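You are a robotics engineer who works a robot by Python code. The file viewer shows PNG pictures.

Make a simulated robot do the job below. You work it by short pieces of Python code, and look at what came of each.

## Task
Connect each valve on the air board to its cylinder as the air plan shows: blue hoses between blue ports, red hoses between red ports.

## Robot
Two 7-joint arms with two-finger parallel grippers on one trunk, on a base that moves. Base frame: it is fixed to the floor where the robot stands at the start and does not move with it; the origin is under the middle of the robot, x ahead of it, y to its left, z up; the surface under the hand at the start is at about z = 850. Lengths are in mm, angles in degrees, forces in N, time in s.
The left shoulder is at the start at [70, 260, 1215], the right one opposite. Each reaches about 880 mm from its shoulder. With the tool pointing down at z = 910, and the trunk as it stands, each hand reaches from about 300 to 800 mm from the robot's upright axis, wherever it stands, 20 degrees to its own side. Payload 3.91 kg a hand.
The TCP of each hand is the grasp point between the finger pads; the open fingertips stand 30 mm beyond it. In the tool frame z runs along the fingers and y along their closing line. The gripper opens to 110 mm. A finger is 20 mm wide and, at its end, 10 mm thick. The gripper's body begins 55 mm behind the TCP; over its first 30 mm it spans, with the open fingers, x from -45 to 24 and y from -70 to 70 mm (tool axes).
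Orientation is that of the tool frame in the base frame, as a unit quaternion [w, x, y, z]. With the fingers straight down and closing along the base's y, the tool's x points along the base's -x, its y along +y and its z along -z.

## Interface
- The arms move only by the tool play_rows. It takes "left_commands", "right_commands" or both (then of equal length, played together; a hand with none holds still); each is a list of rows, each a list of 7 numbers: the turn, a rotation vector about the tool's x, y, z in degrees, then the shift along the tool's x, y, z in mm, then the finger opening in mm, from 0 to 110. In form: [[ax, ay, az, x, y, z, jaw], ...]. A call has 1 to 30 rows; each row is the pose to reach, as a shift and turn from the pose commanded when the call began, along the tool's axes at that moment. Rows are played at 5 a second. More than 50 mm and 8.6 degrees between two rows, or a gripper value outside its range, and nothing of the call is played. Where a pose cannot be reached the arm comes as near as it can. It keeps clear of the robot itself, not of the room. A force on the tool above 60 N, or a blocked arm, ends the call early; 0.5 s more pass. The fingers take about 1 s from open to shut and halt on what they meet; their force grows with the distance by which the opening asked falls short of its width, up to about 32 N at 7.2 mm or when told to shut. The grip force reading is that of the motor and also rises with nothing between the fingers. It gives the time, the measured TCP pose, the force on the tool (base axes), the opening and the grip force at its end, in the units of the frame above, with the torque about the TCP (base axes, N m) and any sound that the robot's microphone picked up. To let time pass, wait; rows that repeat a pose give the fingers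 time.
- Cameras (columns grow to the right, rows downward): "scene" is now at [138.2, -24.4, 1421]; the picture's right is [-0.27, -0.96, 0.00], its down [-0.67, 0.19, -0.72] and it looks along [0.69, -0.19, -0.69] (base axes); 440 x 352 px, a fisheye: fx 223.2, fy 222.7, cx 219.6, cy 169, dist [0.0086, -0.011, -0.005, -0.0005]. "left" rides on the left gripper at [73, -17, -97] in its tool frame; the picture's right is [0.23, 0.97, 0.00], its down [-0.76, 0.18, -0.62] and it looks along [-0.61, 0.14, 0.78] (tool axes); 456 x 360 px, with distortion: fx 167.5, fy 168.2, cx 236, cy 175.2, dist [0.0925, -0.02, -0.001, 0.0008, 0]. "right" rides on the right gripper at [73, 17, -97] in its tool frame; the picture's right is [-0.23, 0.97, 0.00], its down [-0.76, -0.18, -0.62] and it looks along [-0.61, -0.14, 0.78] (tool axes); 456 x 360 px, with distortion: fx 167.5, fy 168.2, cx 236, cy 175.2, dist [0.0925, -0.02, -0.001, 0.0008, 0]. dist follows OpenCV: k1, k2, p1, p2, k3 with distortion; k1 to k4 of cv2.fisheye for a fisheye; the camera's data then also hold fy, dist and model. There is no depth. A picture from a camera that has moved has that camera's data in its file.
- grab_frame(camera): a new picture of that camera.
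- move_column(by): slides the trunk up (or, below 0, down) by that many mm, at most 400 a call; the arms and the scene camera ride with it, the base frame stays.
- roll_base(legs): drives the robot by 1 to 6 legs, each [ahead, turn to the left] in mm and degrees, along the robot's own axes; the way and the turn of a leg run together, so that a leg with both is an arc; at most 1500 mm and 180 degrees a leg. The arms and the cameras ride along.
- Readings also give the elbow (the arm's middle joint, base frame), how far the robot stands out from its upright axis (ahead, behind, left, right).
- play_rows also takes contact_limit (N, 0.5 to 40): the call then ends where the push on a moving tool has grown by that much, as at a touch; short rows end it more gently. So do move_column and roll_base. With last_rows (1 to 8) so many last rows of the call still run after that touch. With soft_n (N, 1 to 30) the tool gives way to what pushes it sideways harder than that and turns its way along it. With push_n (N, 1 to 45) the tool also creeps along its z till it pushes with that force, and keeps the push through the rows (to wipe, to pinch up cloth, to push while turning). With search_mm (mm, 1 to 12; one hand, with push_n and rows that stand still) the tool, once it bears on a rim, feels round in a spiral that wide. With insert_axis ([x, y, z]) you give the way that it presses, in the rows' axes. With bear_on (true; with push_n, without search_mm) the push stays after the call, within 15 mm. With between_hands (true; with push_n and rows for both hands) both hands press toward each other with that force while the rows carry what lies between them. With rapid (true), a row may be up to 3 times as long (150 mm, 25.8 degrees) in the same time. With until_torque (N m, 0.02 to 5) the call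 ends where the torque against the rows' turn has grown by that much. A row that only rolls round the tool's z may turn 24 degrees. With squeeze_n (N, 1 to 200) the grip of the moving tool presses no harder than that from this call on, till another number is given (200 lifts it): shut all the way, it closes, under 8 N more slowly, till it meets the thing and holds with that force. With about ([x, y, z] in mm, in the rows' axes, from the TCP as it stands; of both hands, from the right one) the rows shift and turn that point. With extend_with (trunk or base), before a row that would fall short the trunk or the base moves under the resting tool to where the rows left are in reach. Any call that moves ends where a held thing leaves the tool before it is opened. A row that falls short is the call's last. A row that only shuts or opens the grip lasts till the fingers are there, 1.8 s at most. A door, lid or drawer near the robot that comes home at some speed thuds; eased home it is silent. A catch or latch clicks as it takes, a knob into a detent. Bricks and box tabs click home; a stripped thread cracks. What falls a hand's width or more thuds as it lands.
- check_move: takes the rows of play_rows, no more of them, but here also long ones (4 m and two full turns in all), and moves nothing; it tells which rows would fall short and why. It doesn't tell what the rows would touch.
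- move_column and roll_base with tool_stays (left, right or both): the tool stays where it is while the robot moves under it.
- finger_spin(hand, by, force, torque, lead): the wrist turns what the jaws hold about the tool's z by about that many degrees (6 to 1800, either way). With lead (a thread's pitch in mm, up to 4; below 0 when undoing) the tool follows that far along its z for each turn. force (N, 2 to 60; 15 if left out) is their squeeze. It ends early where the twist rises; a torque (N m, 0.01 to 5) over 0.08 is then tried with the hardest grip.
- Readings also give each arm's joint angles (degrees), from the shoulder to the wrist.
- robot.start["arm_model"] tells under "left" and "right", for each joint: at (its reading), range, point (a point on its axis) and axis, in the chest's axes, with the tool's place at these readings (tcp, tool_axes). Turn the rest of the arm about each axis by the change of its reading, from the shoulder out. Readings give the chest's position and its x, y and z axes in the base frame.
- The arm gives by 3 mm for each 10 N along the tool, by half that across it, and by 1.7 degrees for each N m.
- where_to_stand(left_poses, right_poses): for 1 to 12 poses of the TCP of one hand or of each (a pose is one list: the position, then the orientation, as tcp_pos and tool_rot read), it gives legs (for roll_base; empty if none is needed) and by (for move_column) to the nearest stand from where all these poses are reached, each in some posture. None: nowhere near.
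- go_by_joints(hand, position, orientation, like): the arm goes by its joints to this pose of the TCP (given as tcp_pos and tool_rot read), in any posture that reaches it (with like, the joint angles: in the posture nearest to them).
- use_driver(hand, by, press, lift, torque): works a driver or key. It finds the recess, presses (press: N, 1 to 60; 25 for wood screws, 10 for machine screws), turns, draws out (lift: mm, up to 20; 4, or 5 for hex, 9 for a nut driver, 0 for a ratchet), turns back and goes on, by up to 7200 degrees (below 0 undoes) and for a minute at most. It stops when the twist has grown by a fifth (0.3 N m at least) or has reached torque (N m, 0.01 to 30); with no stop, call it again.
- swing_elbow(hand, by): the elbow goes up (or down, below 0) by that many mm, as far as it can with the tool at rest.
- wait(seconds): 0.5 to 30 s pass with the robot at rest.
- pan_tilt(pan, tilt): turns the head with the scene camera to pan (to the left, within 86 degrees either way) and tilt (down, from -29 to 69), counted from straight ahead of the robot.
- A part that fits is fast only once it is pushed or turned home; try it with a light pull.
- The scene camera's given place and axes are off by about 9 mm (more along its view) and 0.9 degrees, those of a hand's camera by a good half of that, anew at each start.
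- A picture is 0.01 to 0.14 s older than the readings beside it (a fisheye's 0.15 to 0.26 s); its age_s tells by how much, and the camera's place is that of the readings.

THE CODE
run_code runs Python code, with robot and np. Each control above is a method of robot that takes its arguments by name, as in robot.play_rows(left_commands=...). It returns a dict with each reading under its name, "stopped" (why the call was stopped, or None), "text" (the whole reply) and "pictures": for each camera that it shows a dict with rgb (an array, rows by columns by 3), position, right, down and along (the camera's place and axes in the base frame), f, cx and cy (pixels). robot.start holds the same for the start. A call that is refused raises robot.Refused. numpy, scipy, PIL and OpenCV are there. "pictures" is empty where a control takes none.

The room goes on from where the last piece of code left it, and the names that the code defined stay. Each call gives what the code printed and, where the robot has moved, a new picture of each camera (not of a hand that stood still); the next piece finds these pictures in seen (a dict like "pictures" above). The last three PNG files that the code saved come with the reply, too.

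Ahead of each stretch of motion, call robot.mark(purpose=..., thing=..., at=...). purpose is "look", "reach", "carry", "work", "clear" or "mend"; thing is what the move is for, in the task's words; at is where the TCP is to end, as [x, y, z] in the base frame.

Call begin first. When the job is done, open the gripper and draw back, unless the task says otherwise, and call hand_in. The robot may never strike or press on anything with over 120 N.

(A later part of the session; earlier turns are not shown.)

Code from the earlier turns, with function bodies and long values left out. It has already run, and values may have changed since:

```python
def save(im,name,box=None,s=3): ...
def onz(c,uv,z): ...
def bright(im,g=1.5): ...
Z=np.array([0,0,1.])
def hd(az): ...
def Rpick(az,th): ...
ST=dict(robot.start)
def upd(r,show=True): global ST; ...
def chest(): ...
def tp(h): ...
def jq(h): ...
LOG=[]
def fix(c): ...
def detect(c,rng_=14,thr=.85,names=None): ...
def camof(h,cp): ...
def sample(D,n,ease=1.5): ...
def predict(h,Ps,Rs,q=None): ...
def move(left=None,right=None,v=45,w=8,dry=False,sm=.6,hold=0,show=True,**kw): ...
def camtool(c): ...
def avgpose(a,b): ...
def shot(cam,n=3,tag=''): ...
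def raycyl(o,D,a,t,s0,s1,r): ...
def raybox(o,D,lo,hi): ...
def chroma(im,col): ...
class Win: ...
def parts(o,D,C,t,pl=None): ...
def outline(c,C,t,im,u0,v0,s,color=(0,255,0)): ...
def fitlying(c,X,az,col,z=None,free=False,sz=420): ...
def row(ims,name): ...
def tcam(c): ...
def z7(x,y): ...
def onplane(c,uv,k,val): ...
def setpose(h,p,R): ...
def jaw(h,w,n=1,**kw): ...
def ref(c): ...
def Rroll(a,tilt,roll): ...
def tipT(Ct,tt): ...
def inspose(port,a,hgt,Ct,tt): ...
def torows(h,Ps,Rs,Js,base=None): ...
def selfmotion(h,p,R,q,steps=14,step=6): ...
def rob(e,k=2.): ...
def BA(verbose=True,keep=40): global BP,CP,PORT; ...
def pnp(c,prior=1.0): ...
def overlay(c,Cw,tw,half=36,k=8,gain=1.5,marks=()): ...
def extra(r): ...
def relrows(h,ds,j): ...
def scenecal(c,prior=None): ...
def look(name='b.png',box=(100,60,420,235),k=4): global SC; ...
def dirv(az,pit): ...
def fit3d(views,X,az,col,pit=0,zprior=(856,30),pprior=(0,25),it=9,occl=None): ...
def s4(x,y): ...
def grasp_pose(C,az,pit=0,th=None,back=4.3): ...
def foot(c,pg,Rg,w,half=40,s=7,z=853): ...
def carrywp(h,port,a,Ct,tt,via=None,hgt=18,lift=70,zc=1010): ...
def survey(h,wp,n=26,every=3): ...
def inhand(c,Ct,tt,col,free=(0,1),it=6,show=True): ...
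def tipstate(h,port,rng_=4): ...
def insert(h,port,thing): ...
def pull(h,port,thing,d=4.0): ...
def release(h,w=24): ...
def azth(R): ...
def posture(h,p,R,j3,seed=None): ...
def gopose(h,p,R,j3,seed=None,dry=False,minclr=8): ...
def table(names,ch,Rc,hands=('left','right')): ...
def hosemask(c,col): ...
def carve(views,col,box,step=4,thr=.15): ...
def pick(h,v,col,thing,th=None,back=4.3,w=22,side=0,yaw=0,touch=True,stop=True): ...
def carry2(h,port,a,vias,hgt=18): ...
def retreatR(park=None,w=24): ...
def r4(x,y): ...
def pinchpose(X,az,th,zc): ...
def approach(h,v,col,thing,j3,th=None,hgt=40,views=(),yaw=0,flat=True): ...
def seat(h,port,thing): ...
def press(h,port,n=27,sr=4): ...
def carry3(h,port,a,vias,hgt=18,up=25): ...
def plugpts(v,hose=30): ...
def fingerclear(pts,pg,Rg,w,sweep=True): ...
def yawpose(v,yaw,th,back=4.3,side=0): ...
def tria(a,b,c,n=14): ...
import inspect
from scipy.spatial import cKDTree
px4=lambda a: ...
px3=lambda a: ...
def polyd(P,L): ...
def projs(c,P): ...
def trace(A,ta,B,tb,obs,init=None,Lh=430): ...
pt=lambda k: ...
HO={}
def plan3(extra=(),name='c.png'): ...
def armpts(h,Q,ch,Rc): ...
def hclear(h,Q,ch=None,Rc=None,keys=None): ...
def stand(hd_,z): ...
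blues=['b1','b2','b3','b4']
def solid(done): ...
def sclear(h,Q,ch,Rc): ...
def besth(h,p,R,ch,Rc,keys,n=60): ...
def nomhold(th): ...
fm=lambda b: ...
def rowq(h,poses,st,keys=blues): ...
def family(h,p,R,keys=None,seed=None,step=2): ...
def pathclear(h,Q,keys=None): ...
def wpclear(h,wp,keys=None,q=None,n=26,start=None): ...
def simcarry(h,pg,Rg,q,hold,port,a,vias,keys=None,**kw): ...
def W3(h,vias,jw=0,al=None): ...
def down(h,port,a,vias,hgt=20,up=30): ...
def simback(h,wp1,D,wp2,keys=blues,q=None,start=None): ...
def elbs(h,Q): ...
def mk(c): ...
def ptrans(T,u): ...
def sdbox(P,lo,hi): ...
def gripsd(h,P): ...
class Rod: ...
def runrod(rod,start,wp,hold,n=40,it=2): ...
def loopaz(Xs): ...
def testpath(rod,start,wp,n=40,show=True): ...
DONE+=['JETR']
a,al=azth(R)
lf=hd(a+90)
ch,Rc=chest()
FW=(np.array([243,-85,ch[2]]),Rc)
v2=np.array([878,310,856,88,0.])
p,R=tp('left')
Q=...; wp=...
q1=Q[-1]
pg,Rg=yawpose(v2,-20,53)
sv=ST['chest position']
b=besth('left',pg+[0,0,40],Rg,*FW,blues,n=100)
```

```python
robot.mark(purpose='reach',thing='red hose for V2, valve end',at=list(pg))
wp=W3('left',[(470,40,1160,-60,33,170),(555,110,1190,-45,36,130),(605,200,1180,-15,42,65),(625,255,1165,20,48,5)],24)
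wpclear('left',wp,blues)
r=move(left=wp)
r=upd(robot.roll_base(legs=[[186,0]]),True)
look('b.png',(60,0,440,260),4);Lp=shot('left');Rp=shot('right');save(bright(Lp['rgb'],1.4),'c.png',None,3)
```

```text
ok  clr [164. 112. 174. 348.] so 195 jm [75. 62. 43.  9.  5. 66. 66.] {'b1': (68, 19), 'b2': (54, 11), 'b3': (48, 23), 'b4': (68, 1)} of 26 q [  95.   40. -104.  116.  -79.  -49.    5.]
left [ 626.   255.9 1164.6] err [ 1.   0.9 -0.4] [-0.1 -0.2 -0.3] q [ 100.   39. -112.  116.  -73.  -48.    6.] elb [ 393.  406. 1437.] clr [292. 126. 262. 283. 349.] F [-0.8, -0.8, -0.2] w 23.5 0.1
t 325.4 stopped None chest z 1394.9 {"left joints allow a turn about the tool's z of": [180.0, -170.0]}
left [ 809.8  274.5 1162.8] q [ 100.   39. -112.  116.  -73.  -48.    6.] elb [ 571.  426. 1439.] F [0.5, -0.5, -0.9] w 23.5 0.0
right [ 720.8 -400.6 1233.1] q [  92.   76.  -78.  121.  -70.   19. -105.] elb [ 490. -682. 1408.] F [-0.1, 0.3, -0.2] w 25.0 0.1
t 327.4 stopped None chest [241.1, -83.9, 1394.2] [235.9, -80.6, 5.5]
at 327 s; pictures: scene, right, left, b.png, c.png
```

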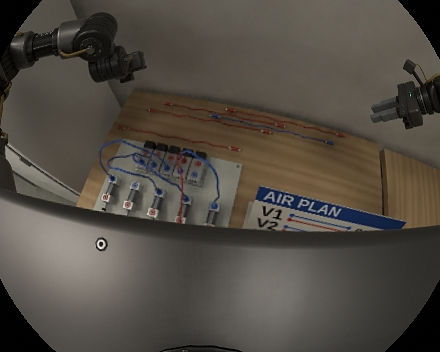

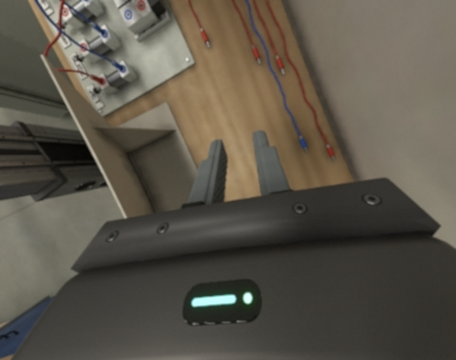

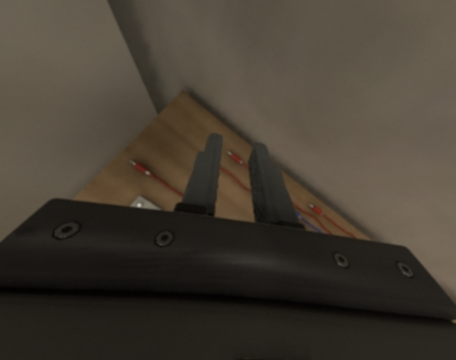

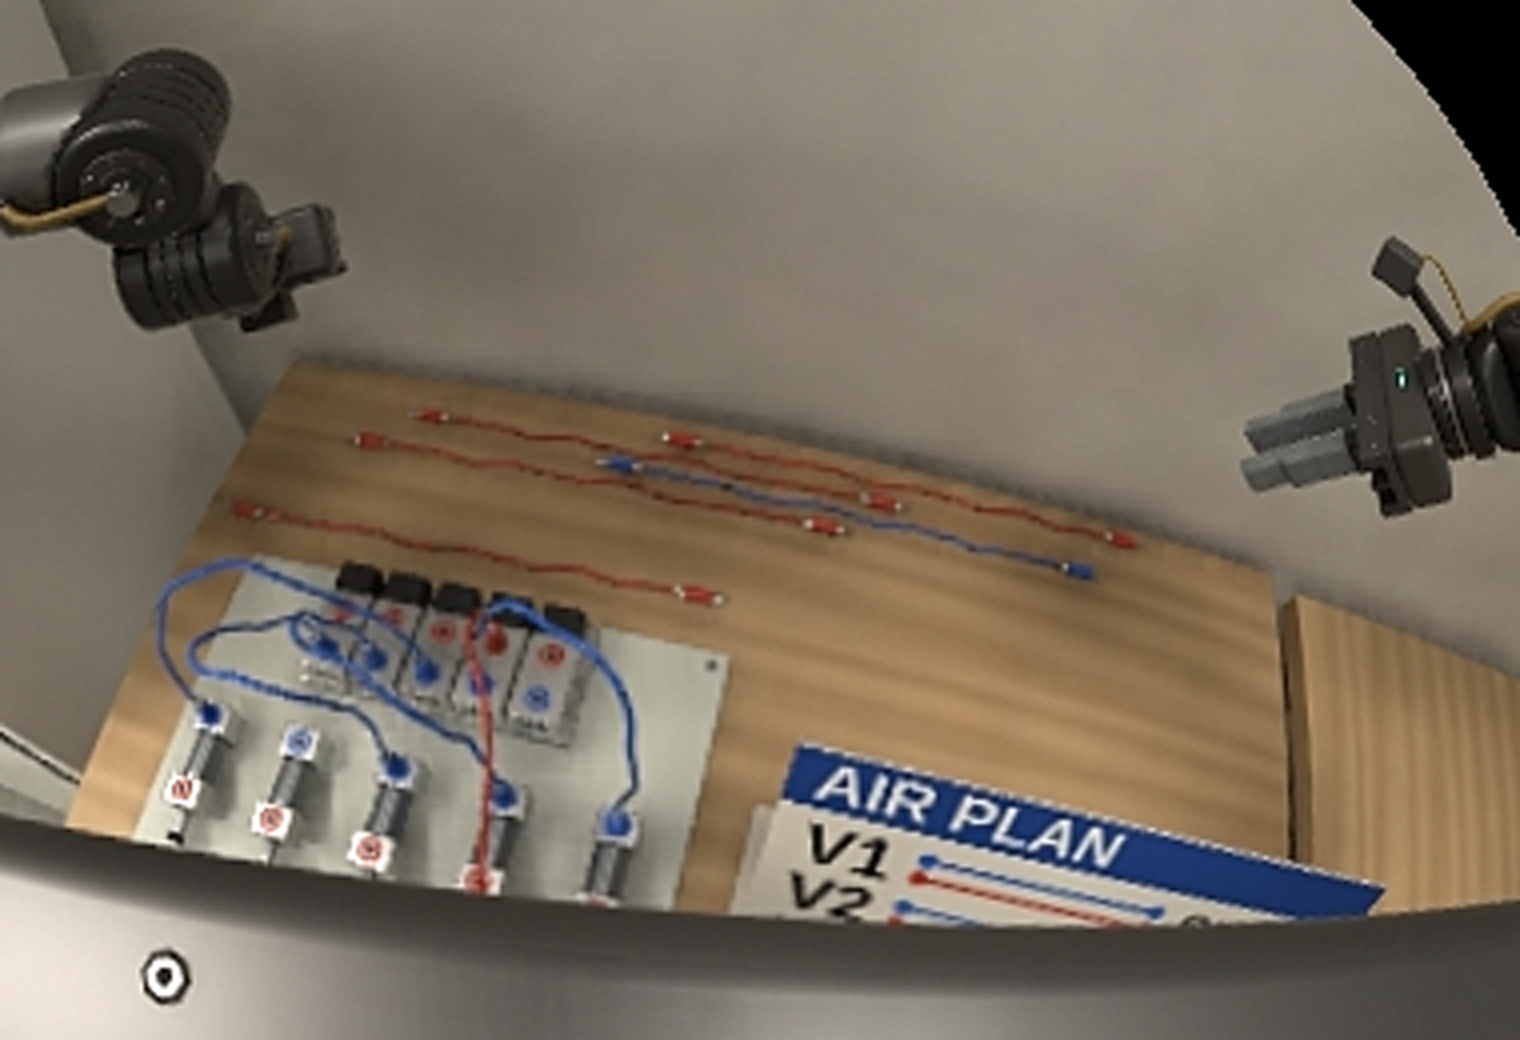

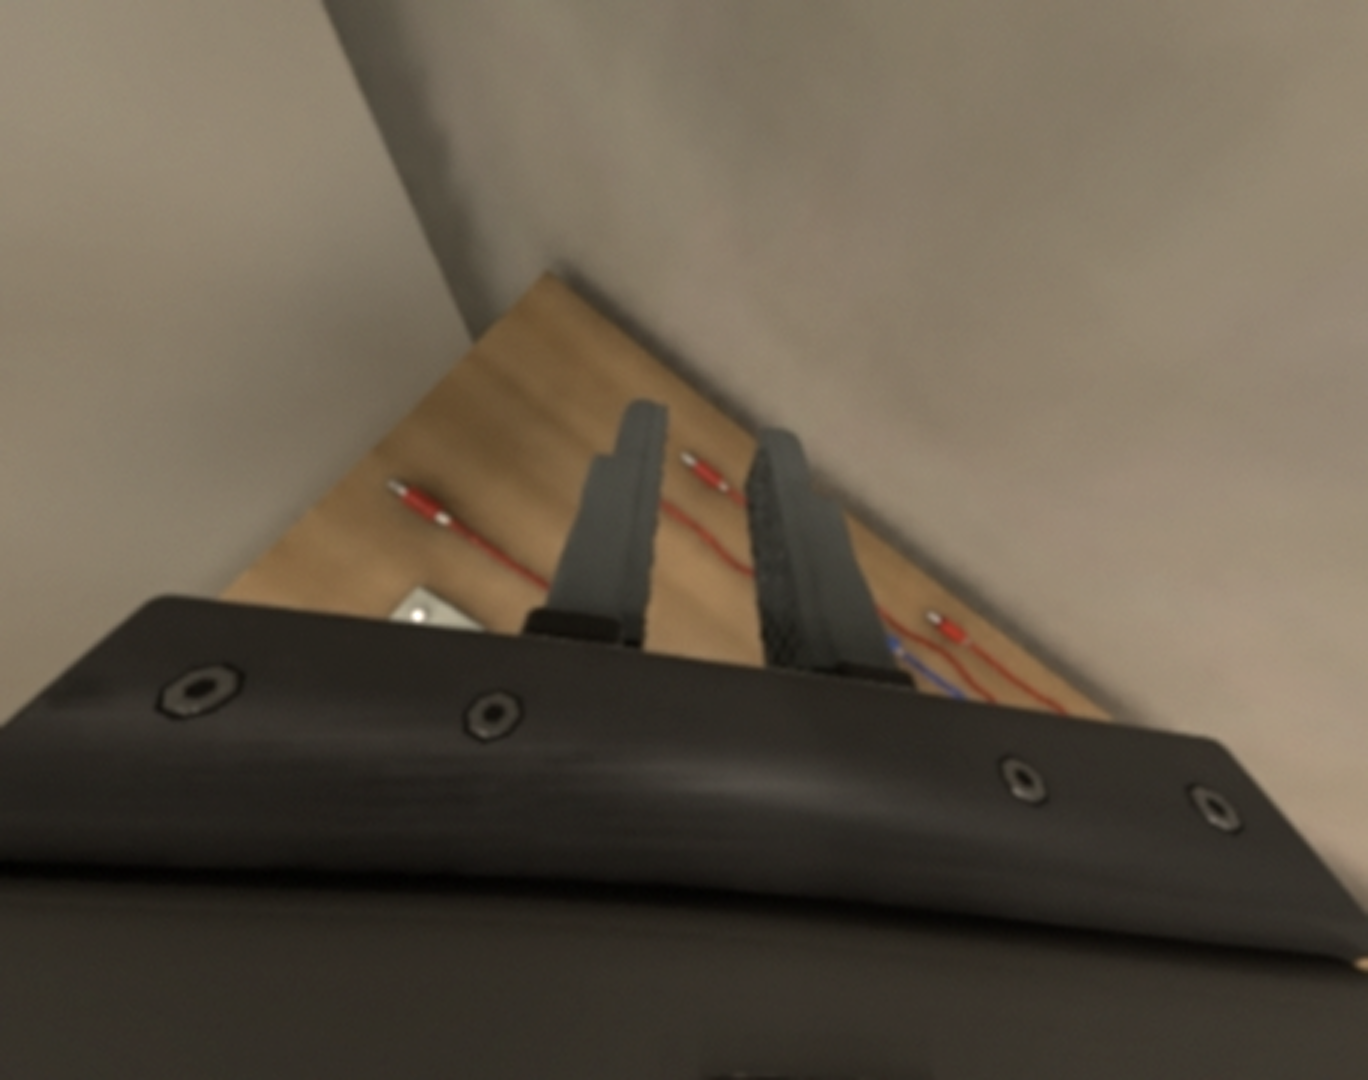

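```python
X=onz(SC,px4((370,440)),856);v,ims=fit3d([SC],X,88,'R',0,zprior=(856,.3),pprior=(0,.5));v2=v.copy()
X=onz(SC,px4((431,416)),856);v3,ims2=fit3d([SC,Lp],X,88,'R',0,zprior=(856,.3),pprior=(0,.5));row(ims+ims2,'a.png')
v2[3]=np.clip(v2[3],80,92)
pg,Rg=yawpose(v2,-20,53,back=3)
Q,_=wpclear('left',[((tp('left')[0]+pg)/2+[-5,0,25],Rpick(48,51),24),(pg+[0,0,40],Rg,24),(pg,Rg,24)],blues);print(Q[::5].round())
qa=posture('left',pg+[0,0,40],Rg,-100);pathclear('left',np.linspace(jq('left'),qa,20),blues)
Q,_=wpclear('left',[(pg,Rg,24)],blues,q=qa,n=5,start=(pg+[0,0,40],Rg));qg=Q[-1]
for a in (-130,-145):
    Q,Ps=simcarry('left',pg,Rg,qg,nomhold(53),'V2R',a,[(830,280,990,40,50,20),(780,250,1020,-20,42,80),(730,230,1010,-85,38,145),(700,215,995,a+15,0,176)],keys=blues,hgt=18,up=15);print(Q[::4].round())
```

```text
plug [885.3 308.  856.   86.1  -0. ] sd [0.7 0.9 0.3 3.2 0.5] fit [0.064]
plug [923.7 256.4 856.   86.    0. ] sd [0.3 0.3 0.3 1.5 0.5] fit [0.194, 0.063]
ok  clr [193.  84. 116.  39.] so 21 jm [ 70.  16.  24.   3.   1.  65. 141.] {'b1': (56, 25), 'b2': (20, 25), 'b3': (49, 25), 'b4': (49, 25)} of 26 q [  58.   -7. -111.    5.  -47.  -41.  -11.]
[[ 100.   38. -112.  115.  -74.  -48.    7.]
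 [  93.   28. -116.  104.  -81.  -50.   23.]
 [  87.   20. -119.   89.  -83.  -49.   31.]
 [  80.   12. -121.   69.  -78.  -46.   29.]
 [  71.    3. -123.   42.  -69.  -41.   20.]
 [  58.   -7. -111.    5.  -47.  -41.  -11.]]
  clr [277.  80. 160.  20.] so 61 jm [ 70.  28.  35.  28.  11.  57. 166.] {'b1': (80, 19), 'b2': (72, 19), 'b3': (54, 19), 'b4': (123, 19)} of 20 q [ 63.   5. -99.  33. -60. -58.  -2.]
ok  clr [237. 284. 136.  39.] so 21 jm [107.  23.  46.  17.  25.  57. 159.] {'b1': (54, 4), 'b2': (32, 4), 'b3': (35, 4), 'b4': (80, 4)} of 5 q [  59.   -0. -100.   19.  -47.  -53.  -13.]
ok  clr [260.  14. 149.  42.] so 34 jm [ 91.  26.  34.  25.  12.  51. 150.] {'b1': (23, 31), 'b2': (31, 31), 'b3': (41, 0), 'b4': (100, 31)} of 32 q [  75.   34. -113.   74.  -59.   33.   -5.]
[[  61.    3. -102.   27.  -53.  -54.   -5.]
 [  69.   24. -100.   78.  -72.  -64.   22.]
 [  73.   39. -101.  100.  -52.  -57.   12.]
 [  72.   51. -101.  107.  -30.  -40.   -1.]
 [  72.   55.  -99.  106.  -31.  -18.    1.]
 [  75.   53.  -99.   97.  -40.    6.    5.]
 [  76.   47. -102.   87.  -50.   24.    7.]
 [  79.   38. -109.   81.  -61.   32.    2.]]
ok  clr [261.  14. 149.  42.] so 34 jm [ 87.  26.  26.  25.  12.  51. 150.] {'b1': (39, 31), 'b2': (33, 31), 'b3': (41, 0), 'b4': (98, 31)} of 32 q [  78.   26. -121.   68.  -63.   39.  -19.]
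[[  61.    3. -103.   27.  -54.  -54.   -5.]
 [  70.   25. -100.   80.  -72.  -64.   22.]
 [  73.   41. -102.  101.  -49.  -55.   10.]
 [  72.   52. -101.  108.  -28.  -37.   -2.]
 [  73.   55. -100.  104.  -33.  -13.    3.]
 [  75.   52. -100.   94.  -42.   12.    6.]
 [  79.   43. -106.   83.  -55.   29.   -0.]
 [  83.   31. -117.   74.  -65.   38.  -13.]]
at 327 s; pictures: a.png
```

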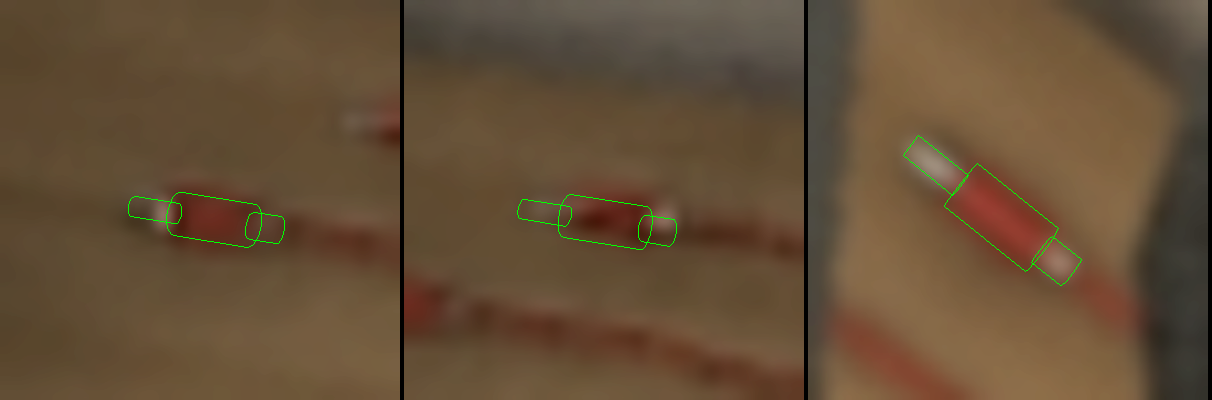

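```python
v=approach('left',v2,'R','red hose for V2, valve end',-97,th=53,views=[SC],yaw=-20)
```

```text
goto left [ 63.   6. -97.  34. -60. -61.  -3.] elb [ 619.  223. 1218.] minclr [280.  80. 162. 110.  21.] path [[867.0, 270.0, 1126.0], [912.0, 271.0, 1060.0], [912.0, 278.0, 980.0]]
left [877.  286.6 914.4] q [ 63.   6. -96.  33. -59. -61.  -5.] elb [616.2, 221.7, 1215.8] F [-0.1, -0.1, 0.0] t 330.2 None None
plug [884.5 310.1 856.   83.4  -0.1] sd [0.2 0.3 0.3 1.  0.5] fit [0.234, 0.113]
at 330 s; pictures: scene, left, c.png
```

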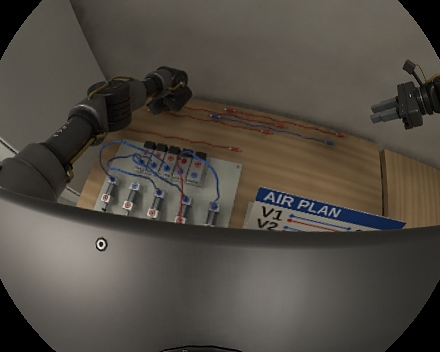

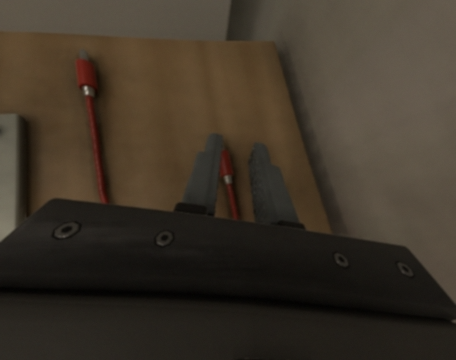

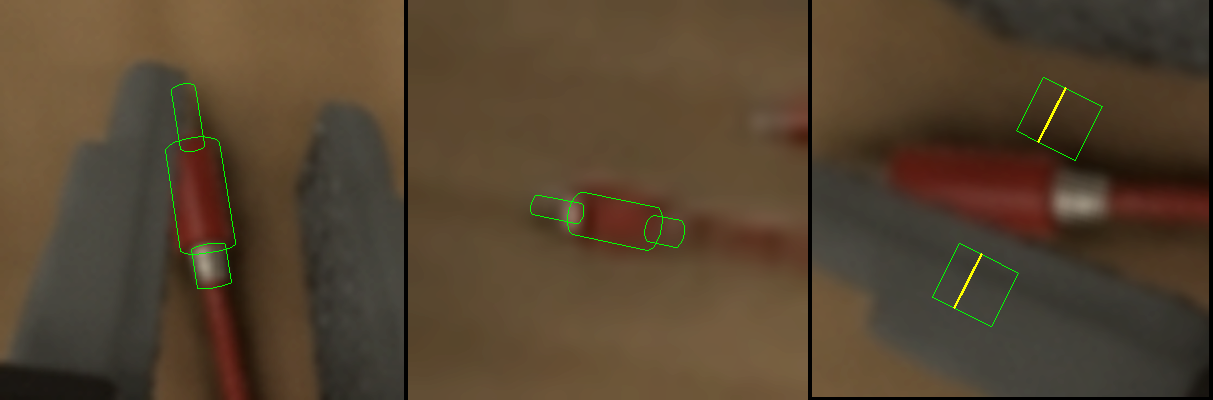

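```python
src=inspect.getsource(fit3d)
src=src.replace("W.o=f['position'];Ws.append(W)","""W.o=f['position'];Ws.append(W);W.free=1
        if c['cam']!='scene':
            p_,R_=c['tp'];g=c['jaw']/2-.8;o_=R_.T@(W.o-p_);D_=W.D@R_
            fb=np.min([raybox(o_,D_,lo,hi) for lo,hi in (((-11,g,-55),(11,g+13,31.5)),((-11,-g-13,-55),(11,-g,31.5)),((-11,g,-55),(11,g+20,12)),((-11,-g-20,-55),(11,-g,12)),((-46,-71,-90),(27,71,-53)))],0)
            W.free=(W.down(np.isfinite(fb)).ravel()<.08)*1.""").replace("10.5+pxs+1.5*bl))).ravel()","10.5+pxs+1.5*bl))).ravel()*W.free")
exec(src)
d=ref(LOG[-1]);v,ims=fit3d([d],v[:3]+[-1,0,0],88,'R',0,zprior=(856,.3),pprior=(0,.5))
pg,Rg=yawpose(v,-20,53,back=2.5);row(ims+[foot(d,pg,Rg,25,33,6)],'c.png')
print(wpclear('left',[(pg+[0,0,20],Rg,25),(pg+[0,0,-2],Rg,25)],blues,n=6)[0][-1].round())
```

```text
plug [883.2 310.7 856.1  87.1   0. ] sd [0.2 0.2 0.3 0.5 0.5] fit [0.101]
ok  clr [231. 281. 133.  40.] so 19 jm [108.  22.  50.  14.  27.  55. 153.] {'b1': (48, 5), 'b2': (26, 5), 'b3': (32, 5), 'b4': (74, 5)} of 6 q [ 58.  -1. -97.  16. -42. -55. -19.]
[ 58.  -1. -97.  16. -42. -55. -19.]
at 330 s; pictures: c.png
```

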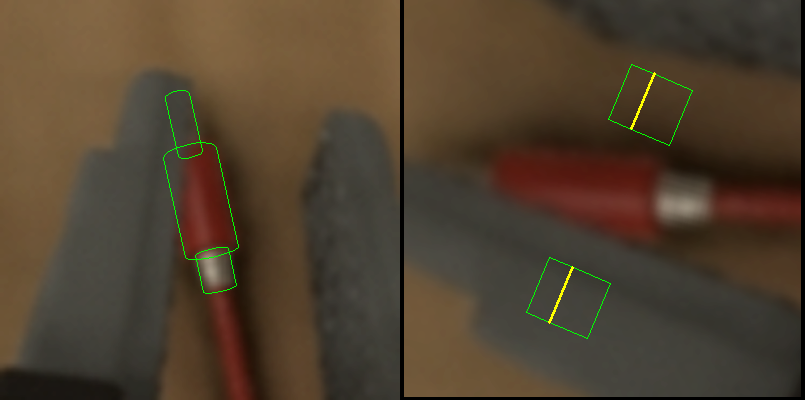

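```python
c2=pick('left',v,'R','red hose for V2, valve end',th=53,back=2.5,w=25,yaw=-20)
print(jq('left').round(),chest()[0])
for vias in ([(835,270,990,40,50,20),(790,215,1020,-20,42,80),(745,190,1015,-85,38,145),(705,200,995,-125,0,176)],):
  for a in (-140,):
    wp=carry3('left','V2R',a,vias,hgt=18,up=15);Q,Ps=wpclear('left',wp);elbs('left',Q)
```

```text
before descent, off by [-0.7  1.3  1.2]
down, off by [ 0.3 -1.2  0.7] touch
left jaw 10.6 32.2 F [0.1, -0.1, 1.0] None
depth off nominal -0.8
in hand: along 2.0 side 0.3 fit 0.11
held [-2.2  0.3 30.7] alpha 37.1 finger corner to sleeve end 5.3
[ 58.   0. -97.  18. -44. -56. -17.] [ 237.   -83.7 1394.1]
ok  clr [264.  34. 151.  43.] so 37 jm [ 91.  27.  35.  26.  12.  49. 153.] {'b3': (39, 0), 'b1': (45, 25), 'b2': (38, 25), 'b4': (100, 25), 'r4': (-3, 0)} of 26 q [  78.   30. -112.   72.  -69.   35.  -15.]
   elbows [(503, 475, 1299, 33), (515, 468, 1306, 40), (540, 447, 1309, 59), (581, 403, 1319, 101), (596, 380, 1315, 123)]
at 334 s; pictures: scene, left, a.png
```

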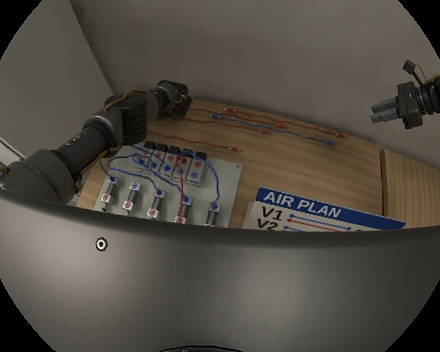

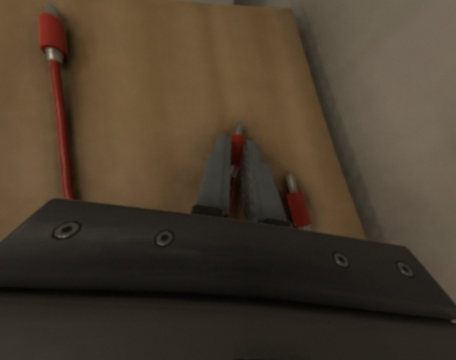

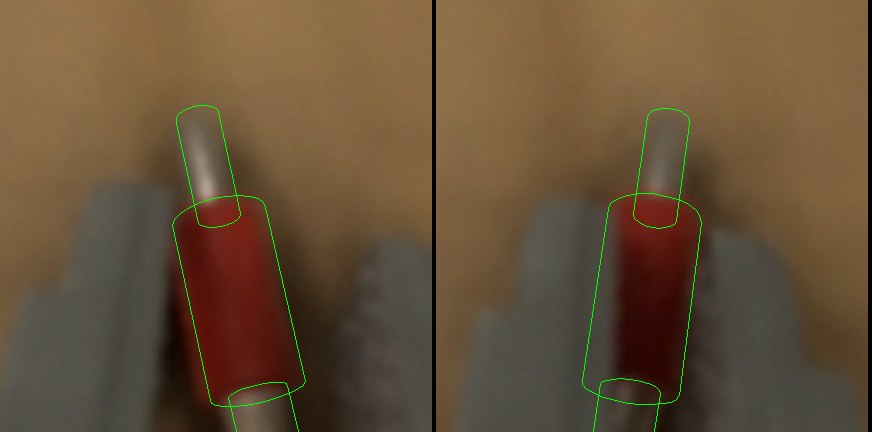

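```python
HO.pop('r4')
robot.mark(purpose='carry',thing='red hose to V2',at=list(wp[-1][0]))
r=move(left=wp)
e,im,c=tipstate('left','V2R',6);row([im],'a.png');look('b.png',(60,0,440,260),4)
```

```text
left [675.7 210.9 968.6] err [ 1.5 -1.1 -2. ] [-0.1 -0.   0.4] q [  78.   30. -113.   72.  -68.   35.  -14.] elb [ 597.  378. 1314.] clr [365. 124. 241. 200. 142.] F [0.3, -0.1, 0.3] w 10.6 32.0
t 338.5 stopped None chest z 1395.5 {"left joints allow a turn about the tool's z of": [180.0, -190.0]}
tip-port [ 1.7 -1.5 16.9] tilt [0.0, -0.0] marks ['V1R', 'V2R', 'LIFTB', 'V3R']
at 339 s; pictures: scene, left, a.png, b.png
```

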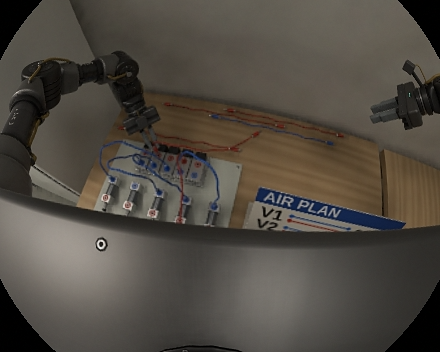

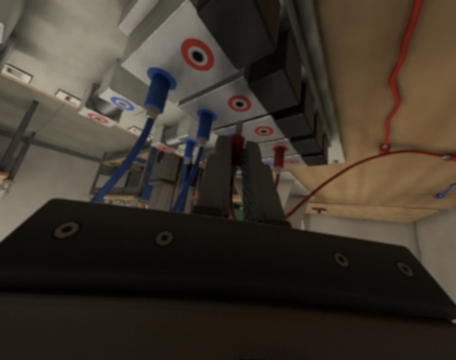

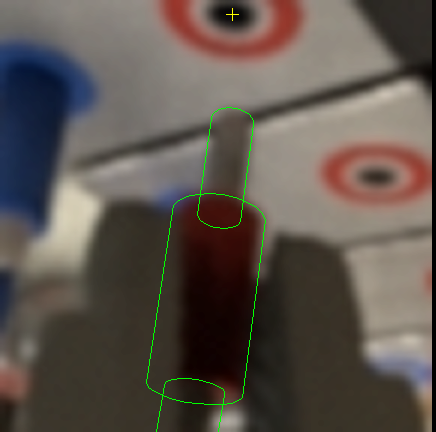

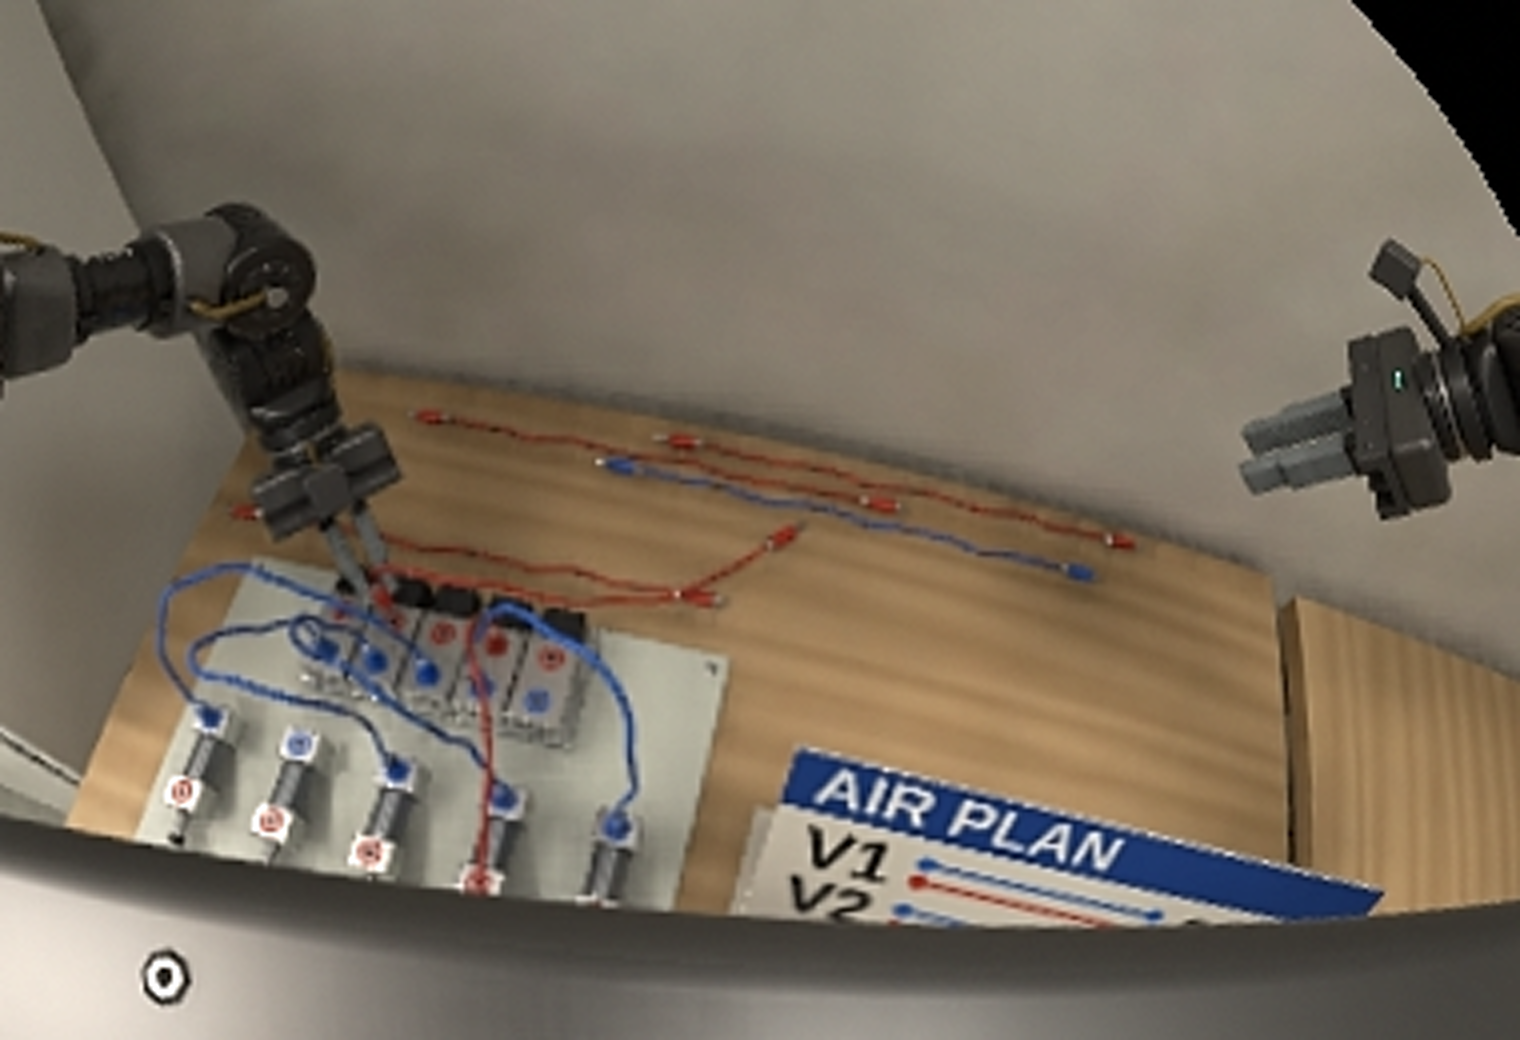

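```python
ok=seat('left','V2R','red hose')
look('b.png',(60,0,440,260),4)
```

```text
tip-port [ 1.7 -1.5 16.9] tilt [0.0, -0.0] marks ['V1R', 'V2R', 'LIFTB', 'V3R']
tip-port [-0.7 -0.1  4.1] tilt [0.0, -0.0] marks ['V1R', 'V2R', 'LIFTB', 'V3R']
{'left_mean force': [1.06, 1.2, 7.24], 'right_mean force': [-0.09, 0.08, -0.01], 'the left tool went since the first touch': [1.9, 0.7, -11.3], 'heard': 'snap'} | stopped in row 3 (left hand): it sank and bears again, or is held from two sides; the commanded pose is now the measured one 343.9 [-1.3, -2.6, 3.0] 10.6
tip-port [ -0.9  -0.4 -14.4] tilt [-0.05, -0.03] marks ['V1R']
pull [-3.03, -3.56, -6.86] [-2.9, -3.7, -6.7] None None
tip-port [ -1.   -0.5 -14.4] tilt [-0.05, -0.03] marks ['V1R']
holds
at 345 s; pictures: scene, left, a.png, b.png
```

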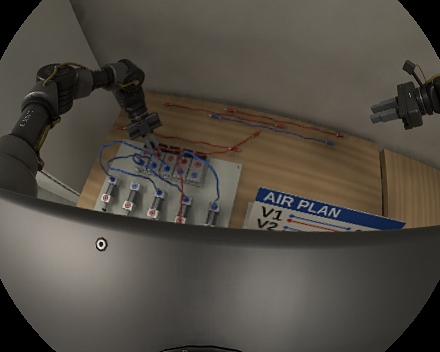

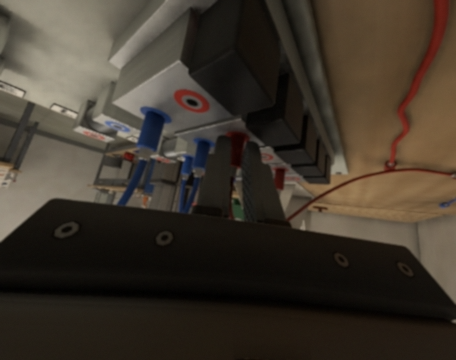

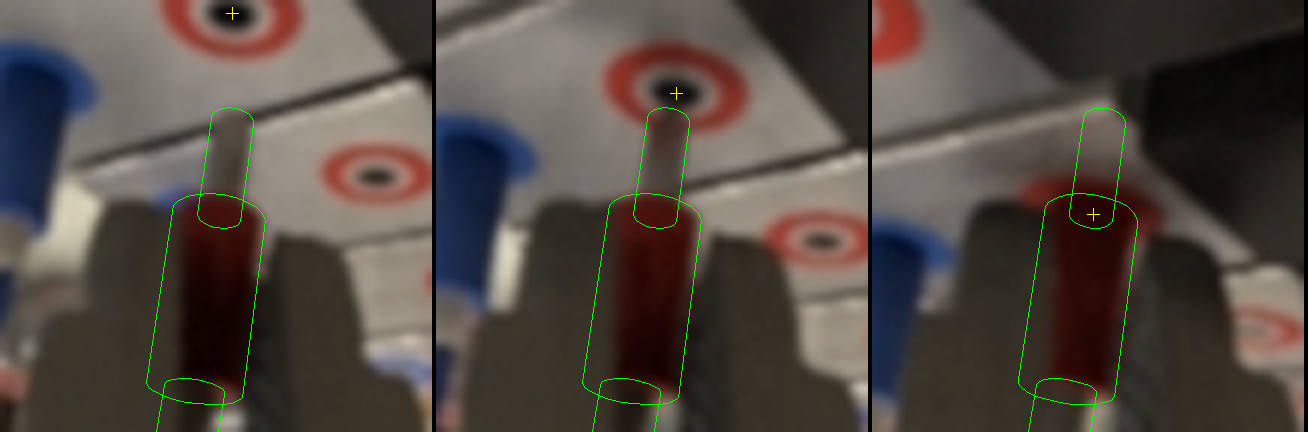

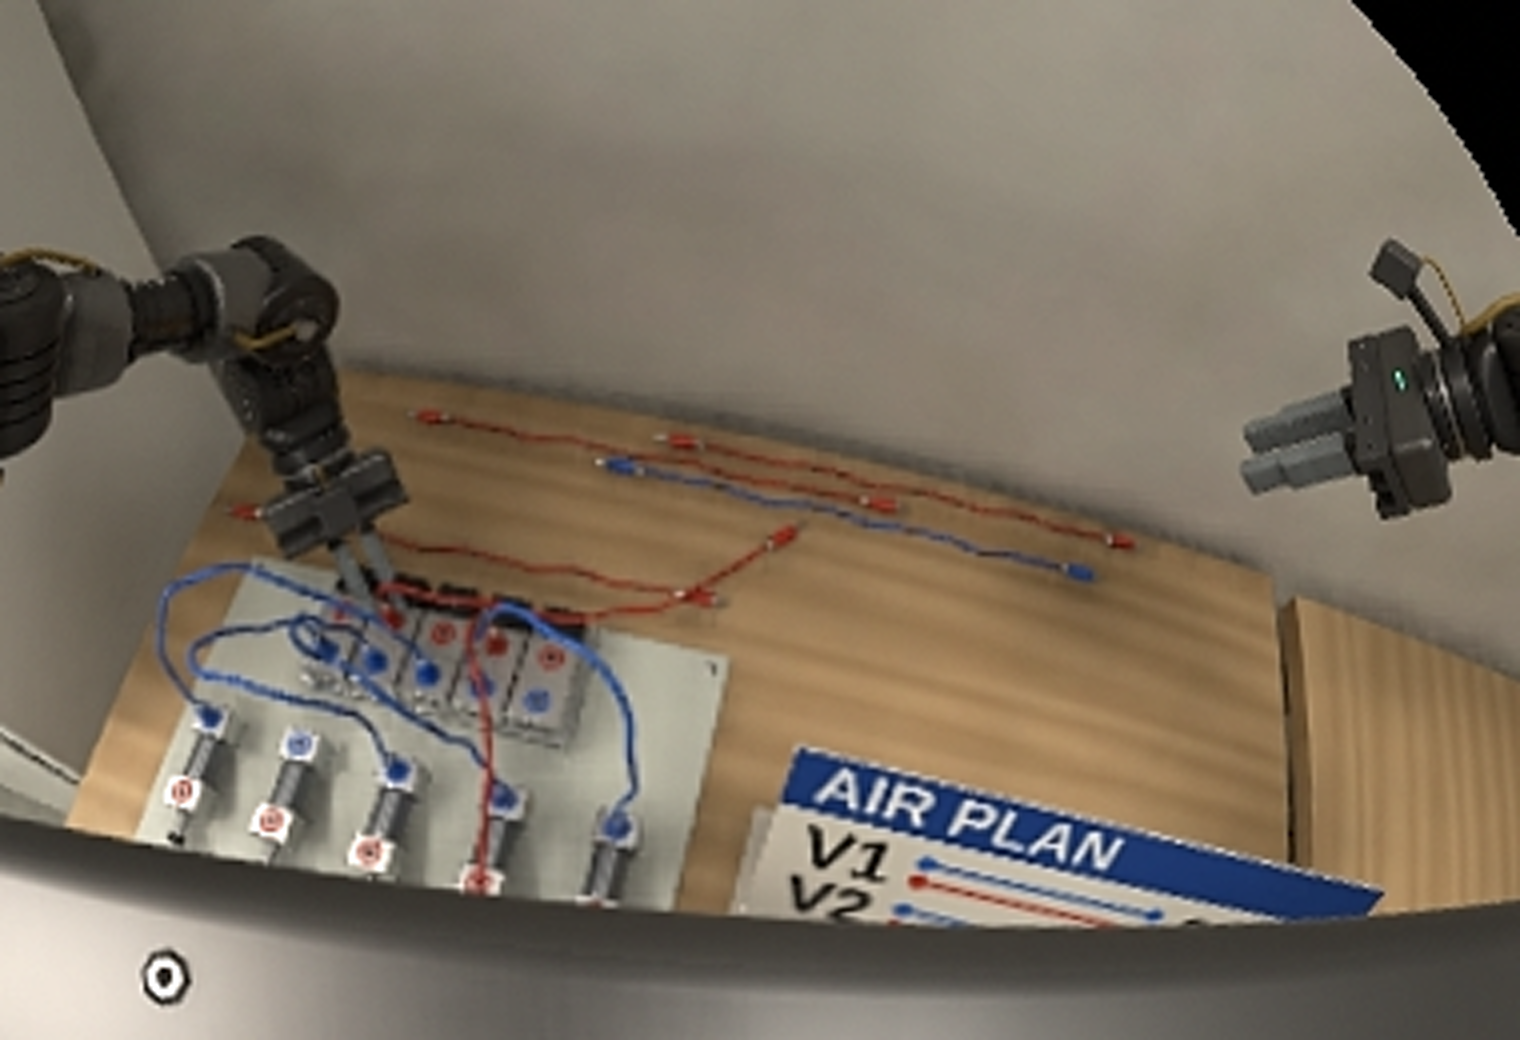

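```python
DONE+=['V2R'];SOL=cKDTree(solid(DONE))
Rp=shot('right');detect(Rp,6);dR=ref(Rp);Lp=shot('left');detect(Lp,4);dL=ref(Lp)
X=onz(SC,px4((783,538)),856);vT,ims=fit3d([SC,dR],X,-45,'R',0,zprior=(857,3),pprior=(0,6));row(ims,'a.png');save(bright(Rp['rgb'],1.4),'c.png',(0,0,456,200),3)
FL=np.diag([-1.,-1,1])
def ypF(v,yaw,th,back=4.3): p,R=yawpose(v,yaw,th,back);return p,R@FL
def holdF(th): C,t=nomhold(th);return C*[-1,1,1],t*[-1,1,1]
ch,Rc=chest()
for th in (45,40,35):
    print(th,''.join(fm(besth('left',*ypF(vT,yaw,th,7),ch,Rc,blues)) for yaw in (10,0,-10,-20)))
BK=(np.array([56.8,-102.2,1395]),Rc)
for th in (45,40,35):
    print('SLIDER',th,''.join(fm(besth('left',*inspose('SLIDER',a+180,-14,*holdF(th)),*BK,blues)) for a in (-80,-65,-50,-35,-20)))
```

```text
plug [ 832.9 -124.4  858.5  -42.6   -3.8] sd [0.3 0.4 0.8 2.1 3.5] fit [0.05, 0.057]
45   23  32  21 |  27  30  21 |  28  28  21 |  27  35  21 |
40   24  29  33 |  26  27  33 |  26  26  33 |  26  28  33 |
35   22  27  45 |  24  26  46 |  24  27  43 |  23  30  45 |
SLIDER 45   27  22  27 |  30  41  46 |  29  64  47 |  25  67  56 |  23  68  63 |
SLIDER 40   28  21  24 |  30  43  37 |  30  65  39 |  26  68  49 |  25  70  56 |
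SLIDER 35   25  21  22 |  30  44  28 |  30  66  31 |  28  69  41 |  24  71  48 |
at 345 s; pictures: a.png, c.png
```

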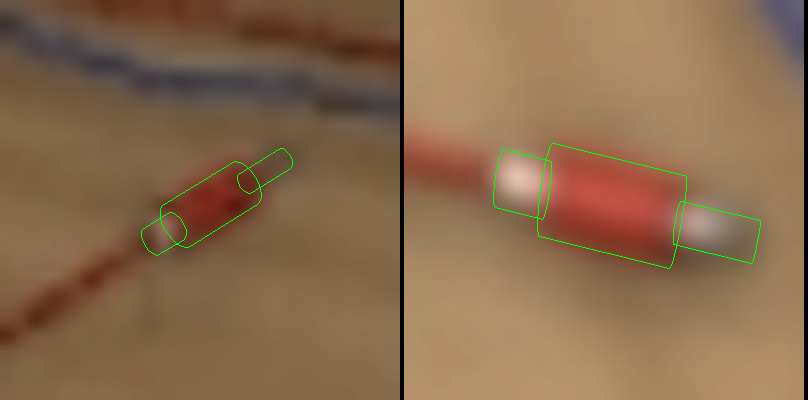

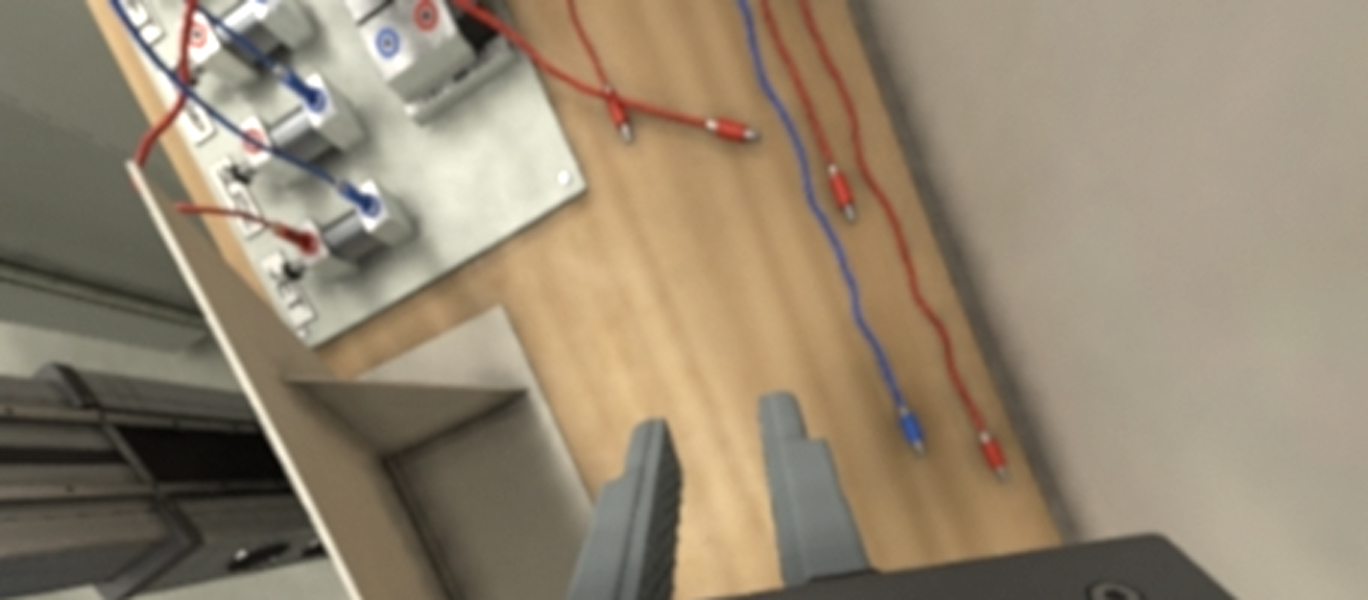

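```python
t=dirv(vT[3],vT[4]);fR=fix(dR);fL=fix(dL)
HO['r2']=trace(pt('V2R'),Z,vT[:3]-20*t,-t,[(SC,px4([(382,590),(395,584),(440,597),(490,606),(560,616),(610,617),(660,607),(700,590),(740,564)])),(fR,px3([(460,3),(510,35),(555,72),(600,95),(660,112),(700,122)])),(fL,np.array([(290,213),(305,198),(330,180),(360,171),(390,169),(420,171),(445,173)],float))],init=[(665,170,1000),(680,110,990),(700,40,930),(730,-30,875),(775,-75,862)],Lh=420)
print(HO['r2'][::7].round().tolist())
HO['r4']=trace(pt('V4R'),Z,pt('JETR'),Z,[(SC,px4([(490,622),(473,620),(478,660),(487,710),(491,770),(486,820),(482,870)])),(fR,px3([(192,5),(186,50),(180,100),(155,135),(140,160),(180,208),(225,212),(270,228)]))],init=[(620,105,990),(550,85,985),(470,65,960),(410,35,950),(420,-10,965)],Lh=420)
print(HO['r4'][::7].round().tolist())
pg,Rg=ypF(vT,0,38,7.5);p,R=tp('left')
wp=[(p-R[:,2]*45,R,24)]+W3('left',[(745,245,1015,-125,37,180),(810,130,1030,-85,38,180),(828,-30,985,-55,38,180)],24)+[(pg+[0,0,42],Rg,24)]
Q,Ps=wpclear('left',wp+[(pg,Rg,24)]);print(Q[::5].round());elbs('left',Q);plan3([Ps])
```

```text
len 422 top [658. 154. 972.] err [np.float64(0.5), np.float64(0.5), np.float64(0.7)]
[[659.0, 199.0, 935.0], [659.0, 185.0, 965.0], [658.0, 147.0, 972.0], [658.0, 97.0, 962.0], [668.0, 61.0, 935.0], [688.0, 34.0, 903.0], [712.0, -1.0, 880.0], [740.0, -34.0, 866.0], [769.0, -62.0, 859.0], [794.0, -87.0, 859.0]]
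len 420 top [ 576.   77. 1003.] err [np.float64(0.2), np.float64(0.4)]
[[653.0, 103.0, 935.0], [642.0, 104.0, 974.0], [609.0, 93.0, 999.0], [561.0, 71.0, 1002.0], [512.0, 60.0, 983.0], [468.0, 57.0, 961.0], [431.0, 50.0, 958.0], [411.0, 27.0, 970.0], [412.0, -4.0, 979.0], [437.0, -19.0, 961.0]]
ok  clr [198. 111. 124.  76.] so 38 jm [ 88.  26.  29.  55.  12.  69. 100.] {'b3': (-3, 25), 'b1': (4, 25), 'b2': (-7, 25), 'b4': (21, 25), 'r2': (0, 25), 'r4': (69, 25)} of 26 q [ 50.   3. -84.  62. -27. -29.  68.]
[[  76.   26. -117.   60.  -69.   43.  -21.]
 [  81.   30. -109.   58.  -71.   43.   -9.]
 [  74.   33.  -89.   69.  -63.   26.   23.]
 [  66.   29.  -80.   79.  -53.    2.   52.]
 [  58.   15.  -79.   78.  -42.  -24.   71.]
 [  50.    3.  -84.   62.  -27.  -29.   68.]]
   elbows [(582, 387, 1282, 117), (587, 354, 1247, 149), (595, 299, 1214, 204), (590, 236, 1178, 267), (577, 198, 1155, 306)]
at 345 s; pictures: c.png
```

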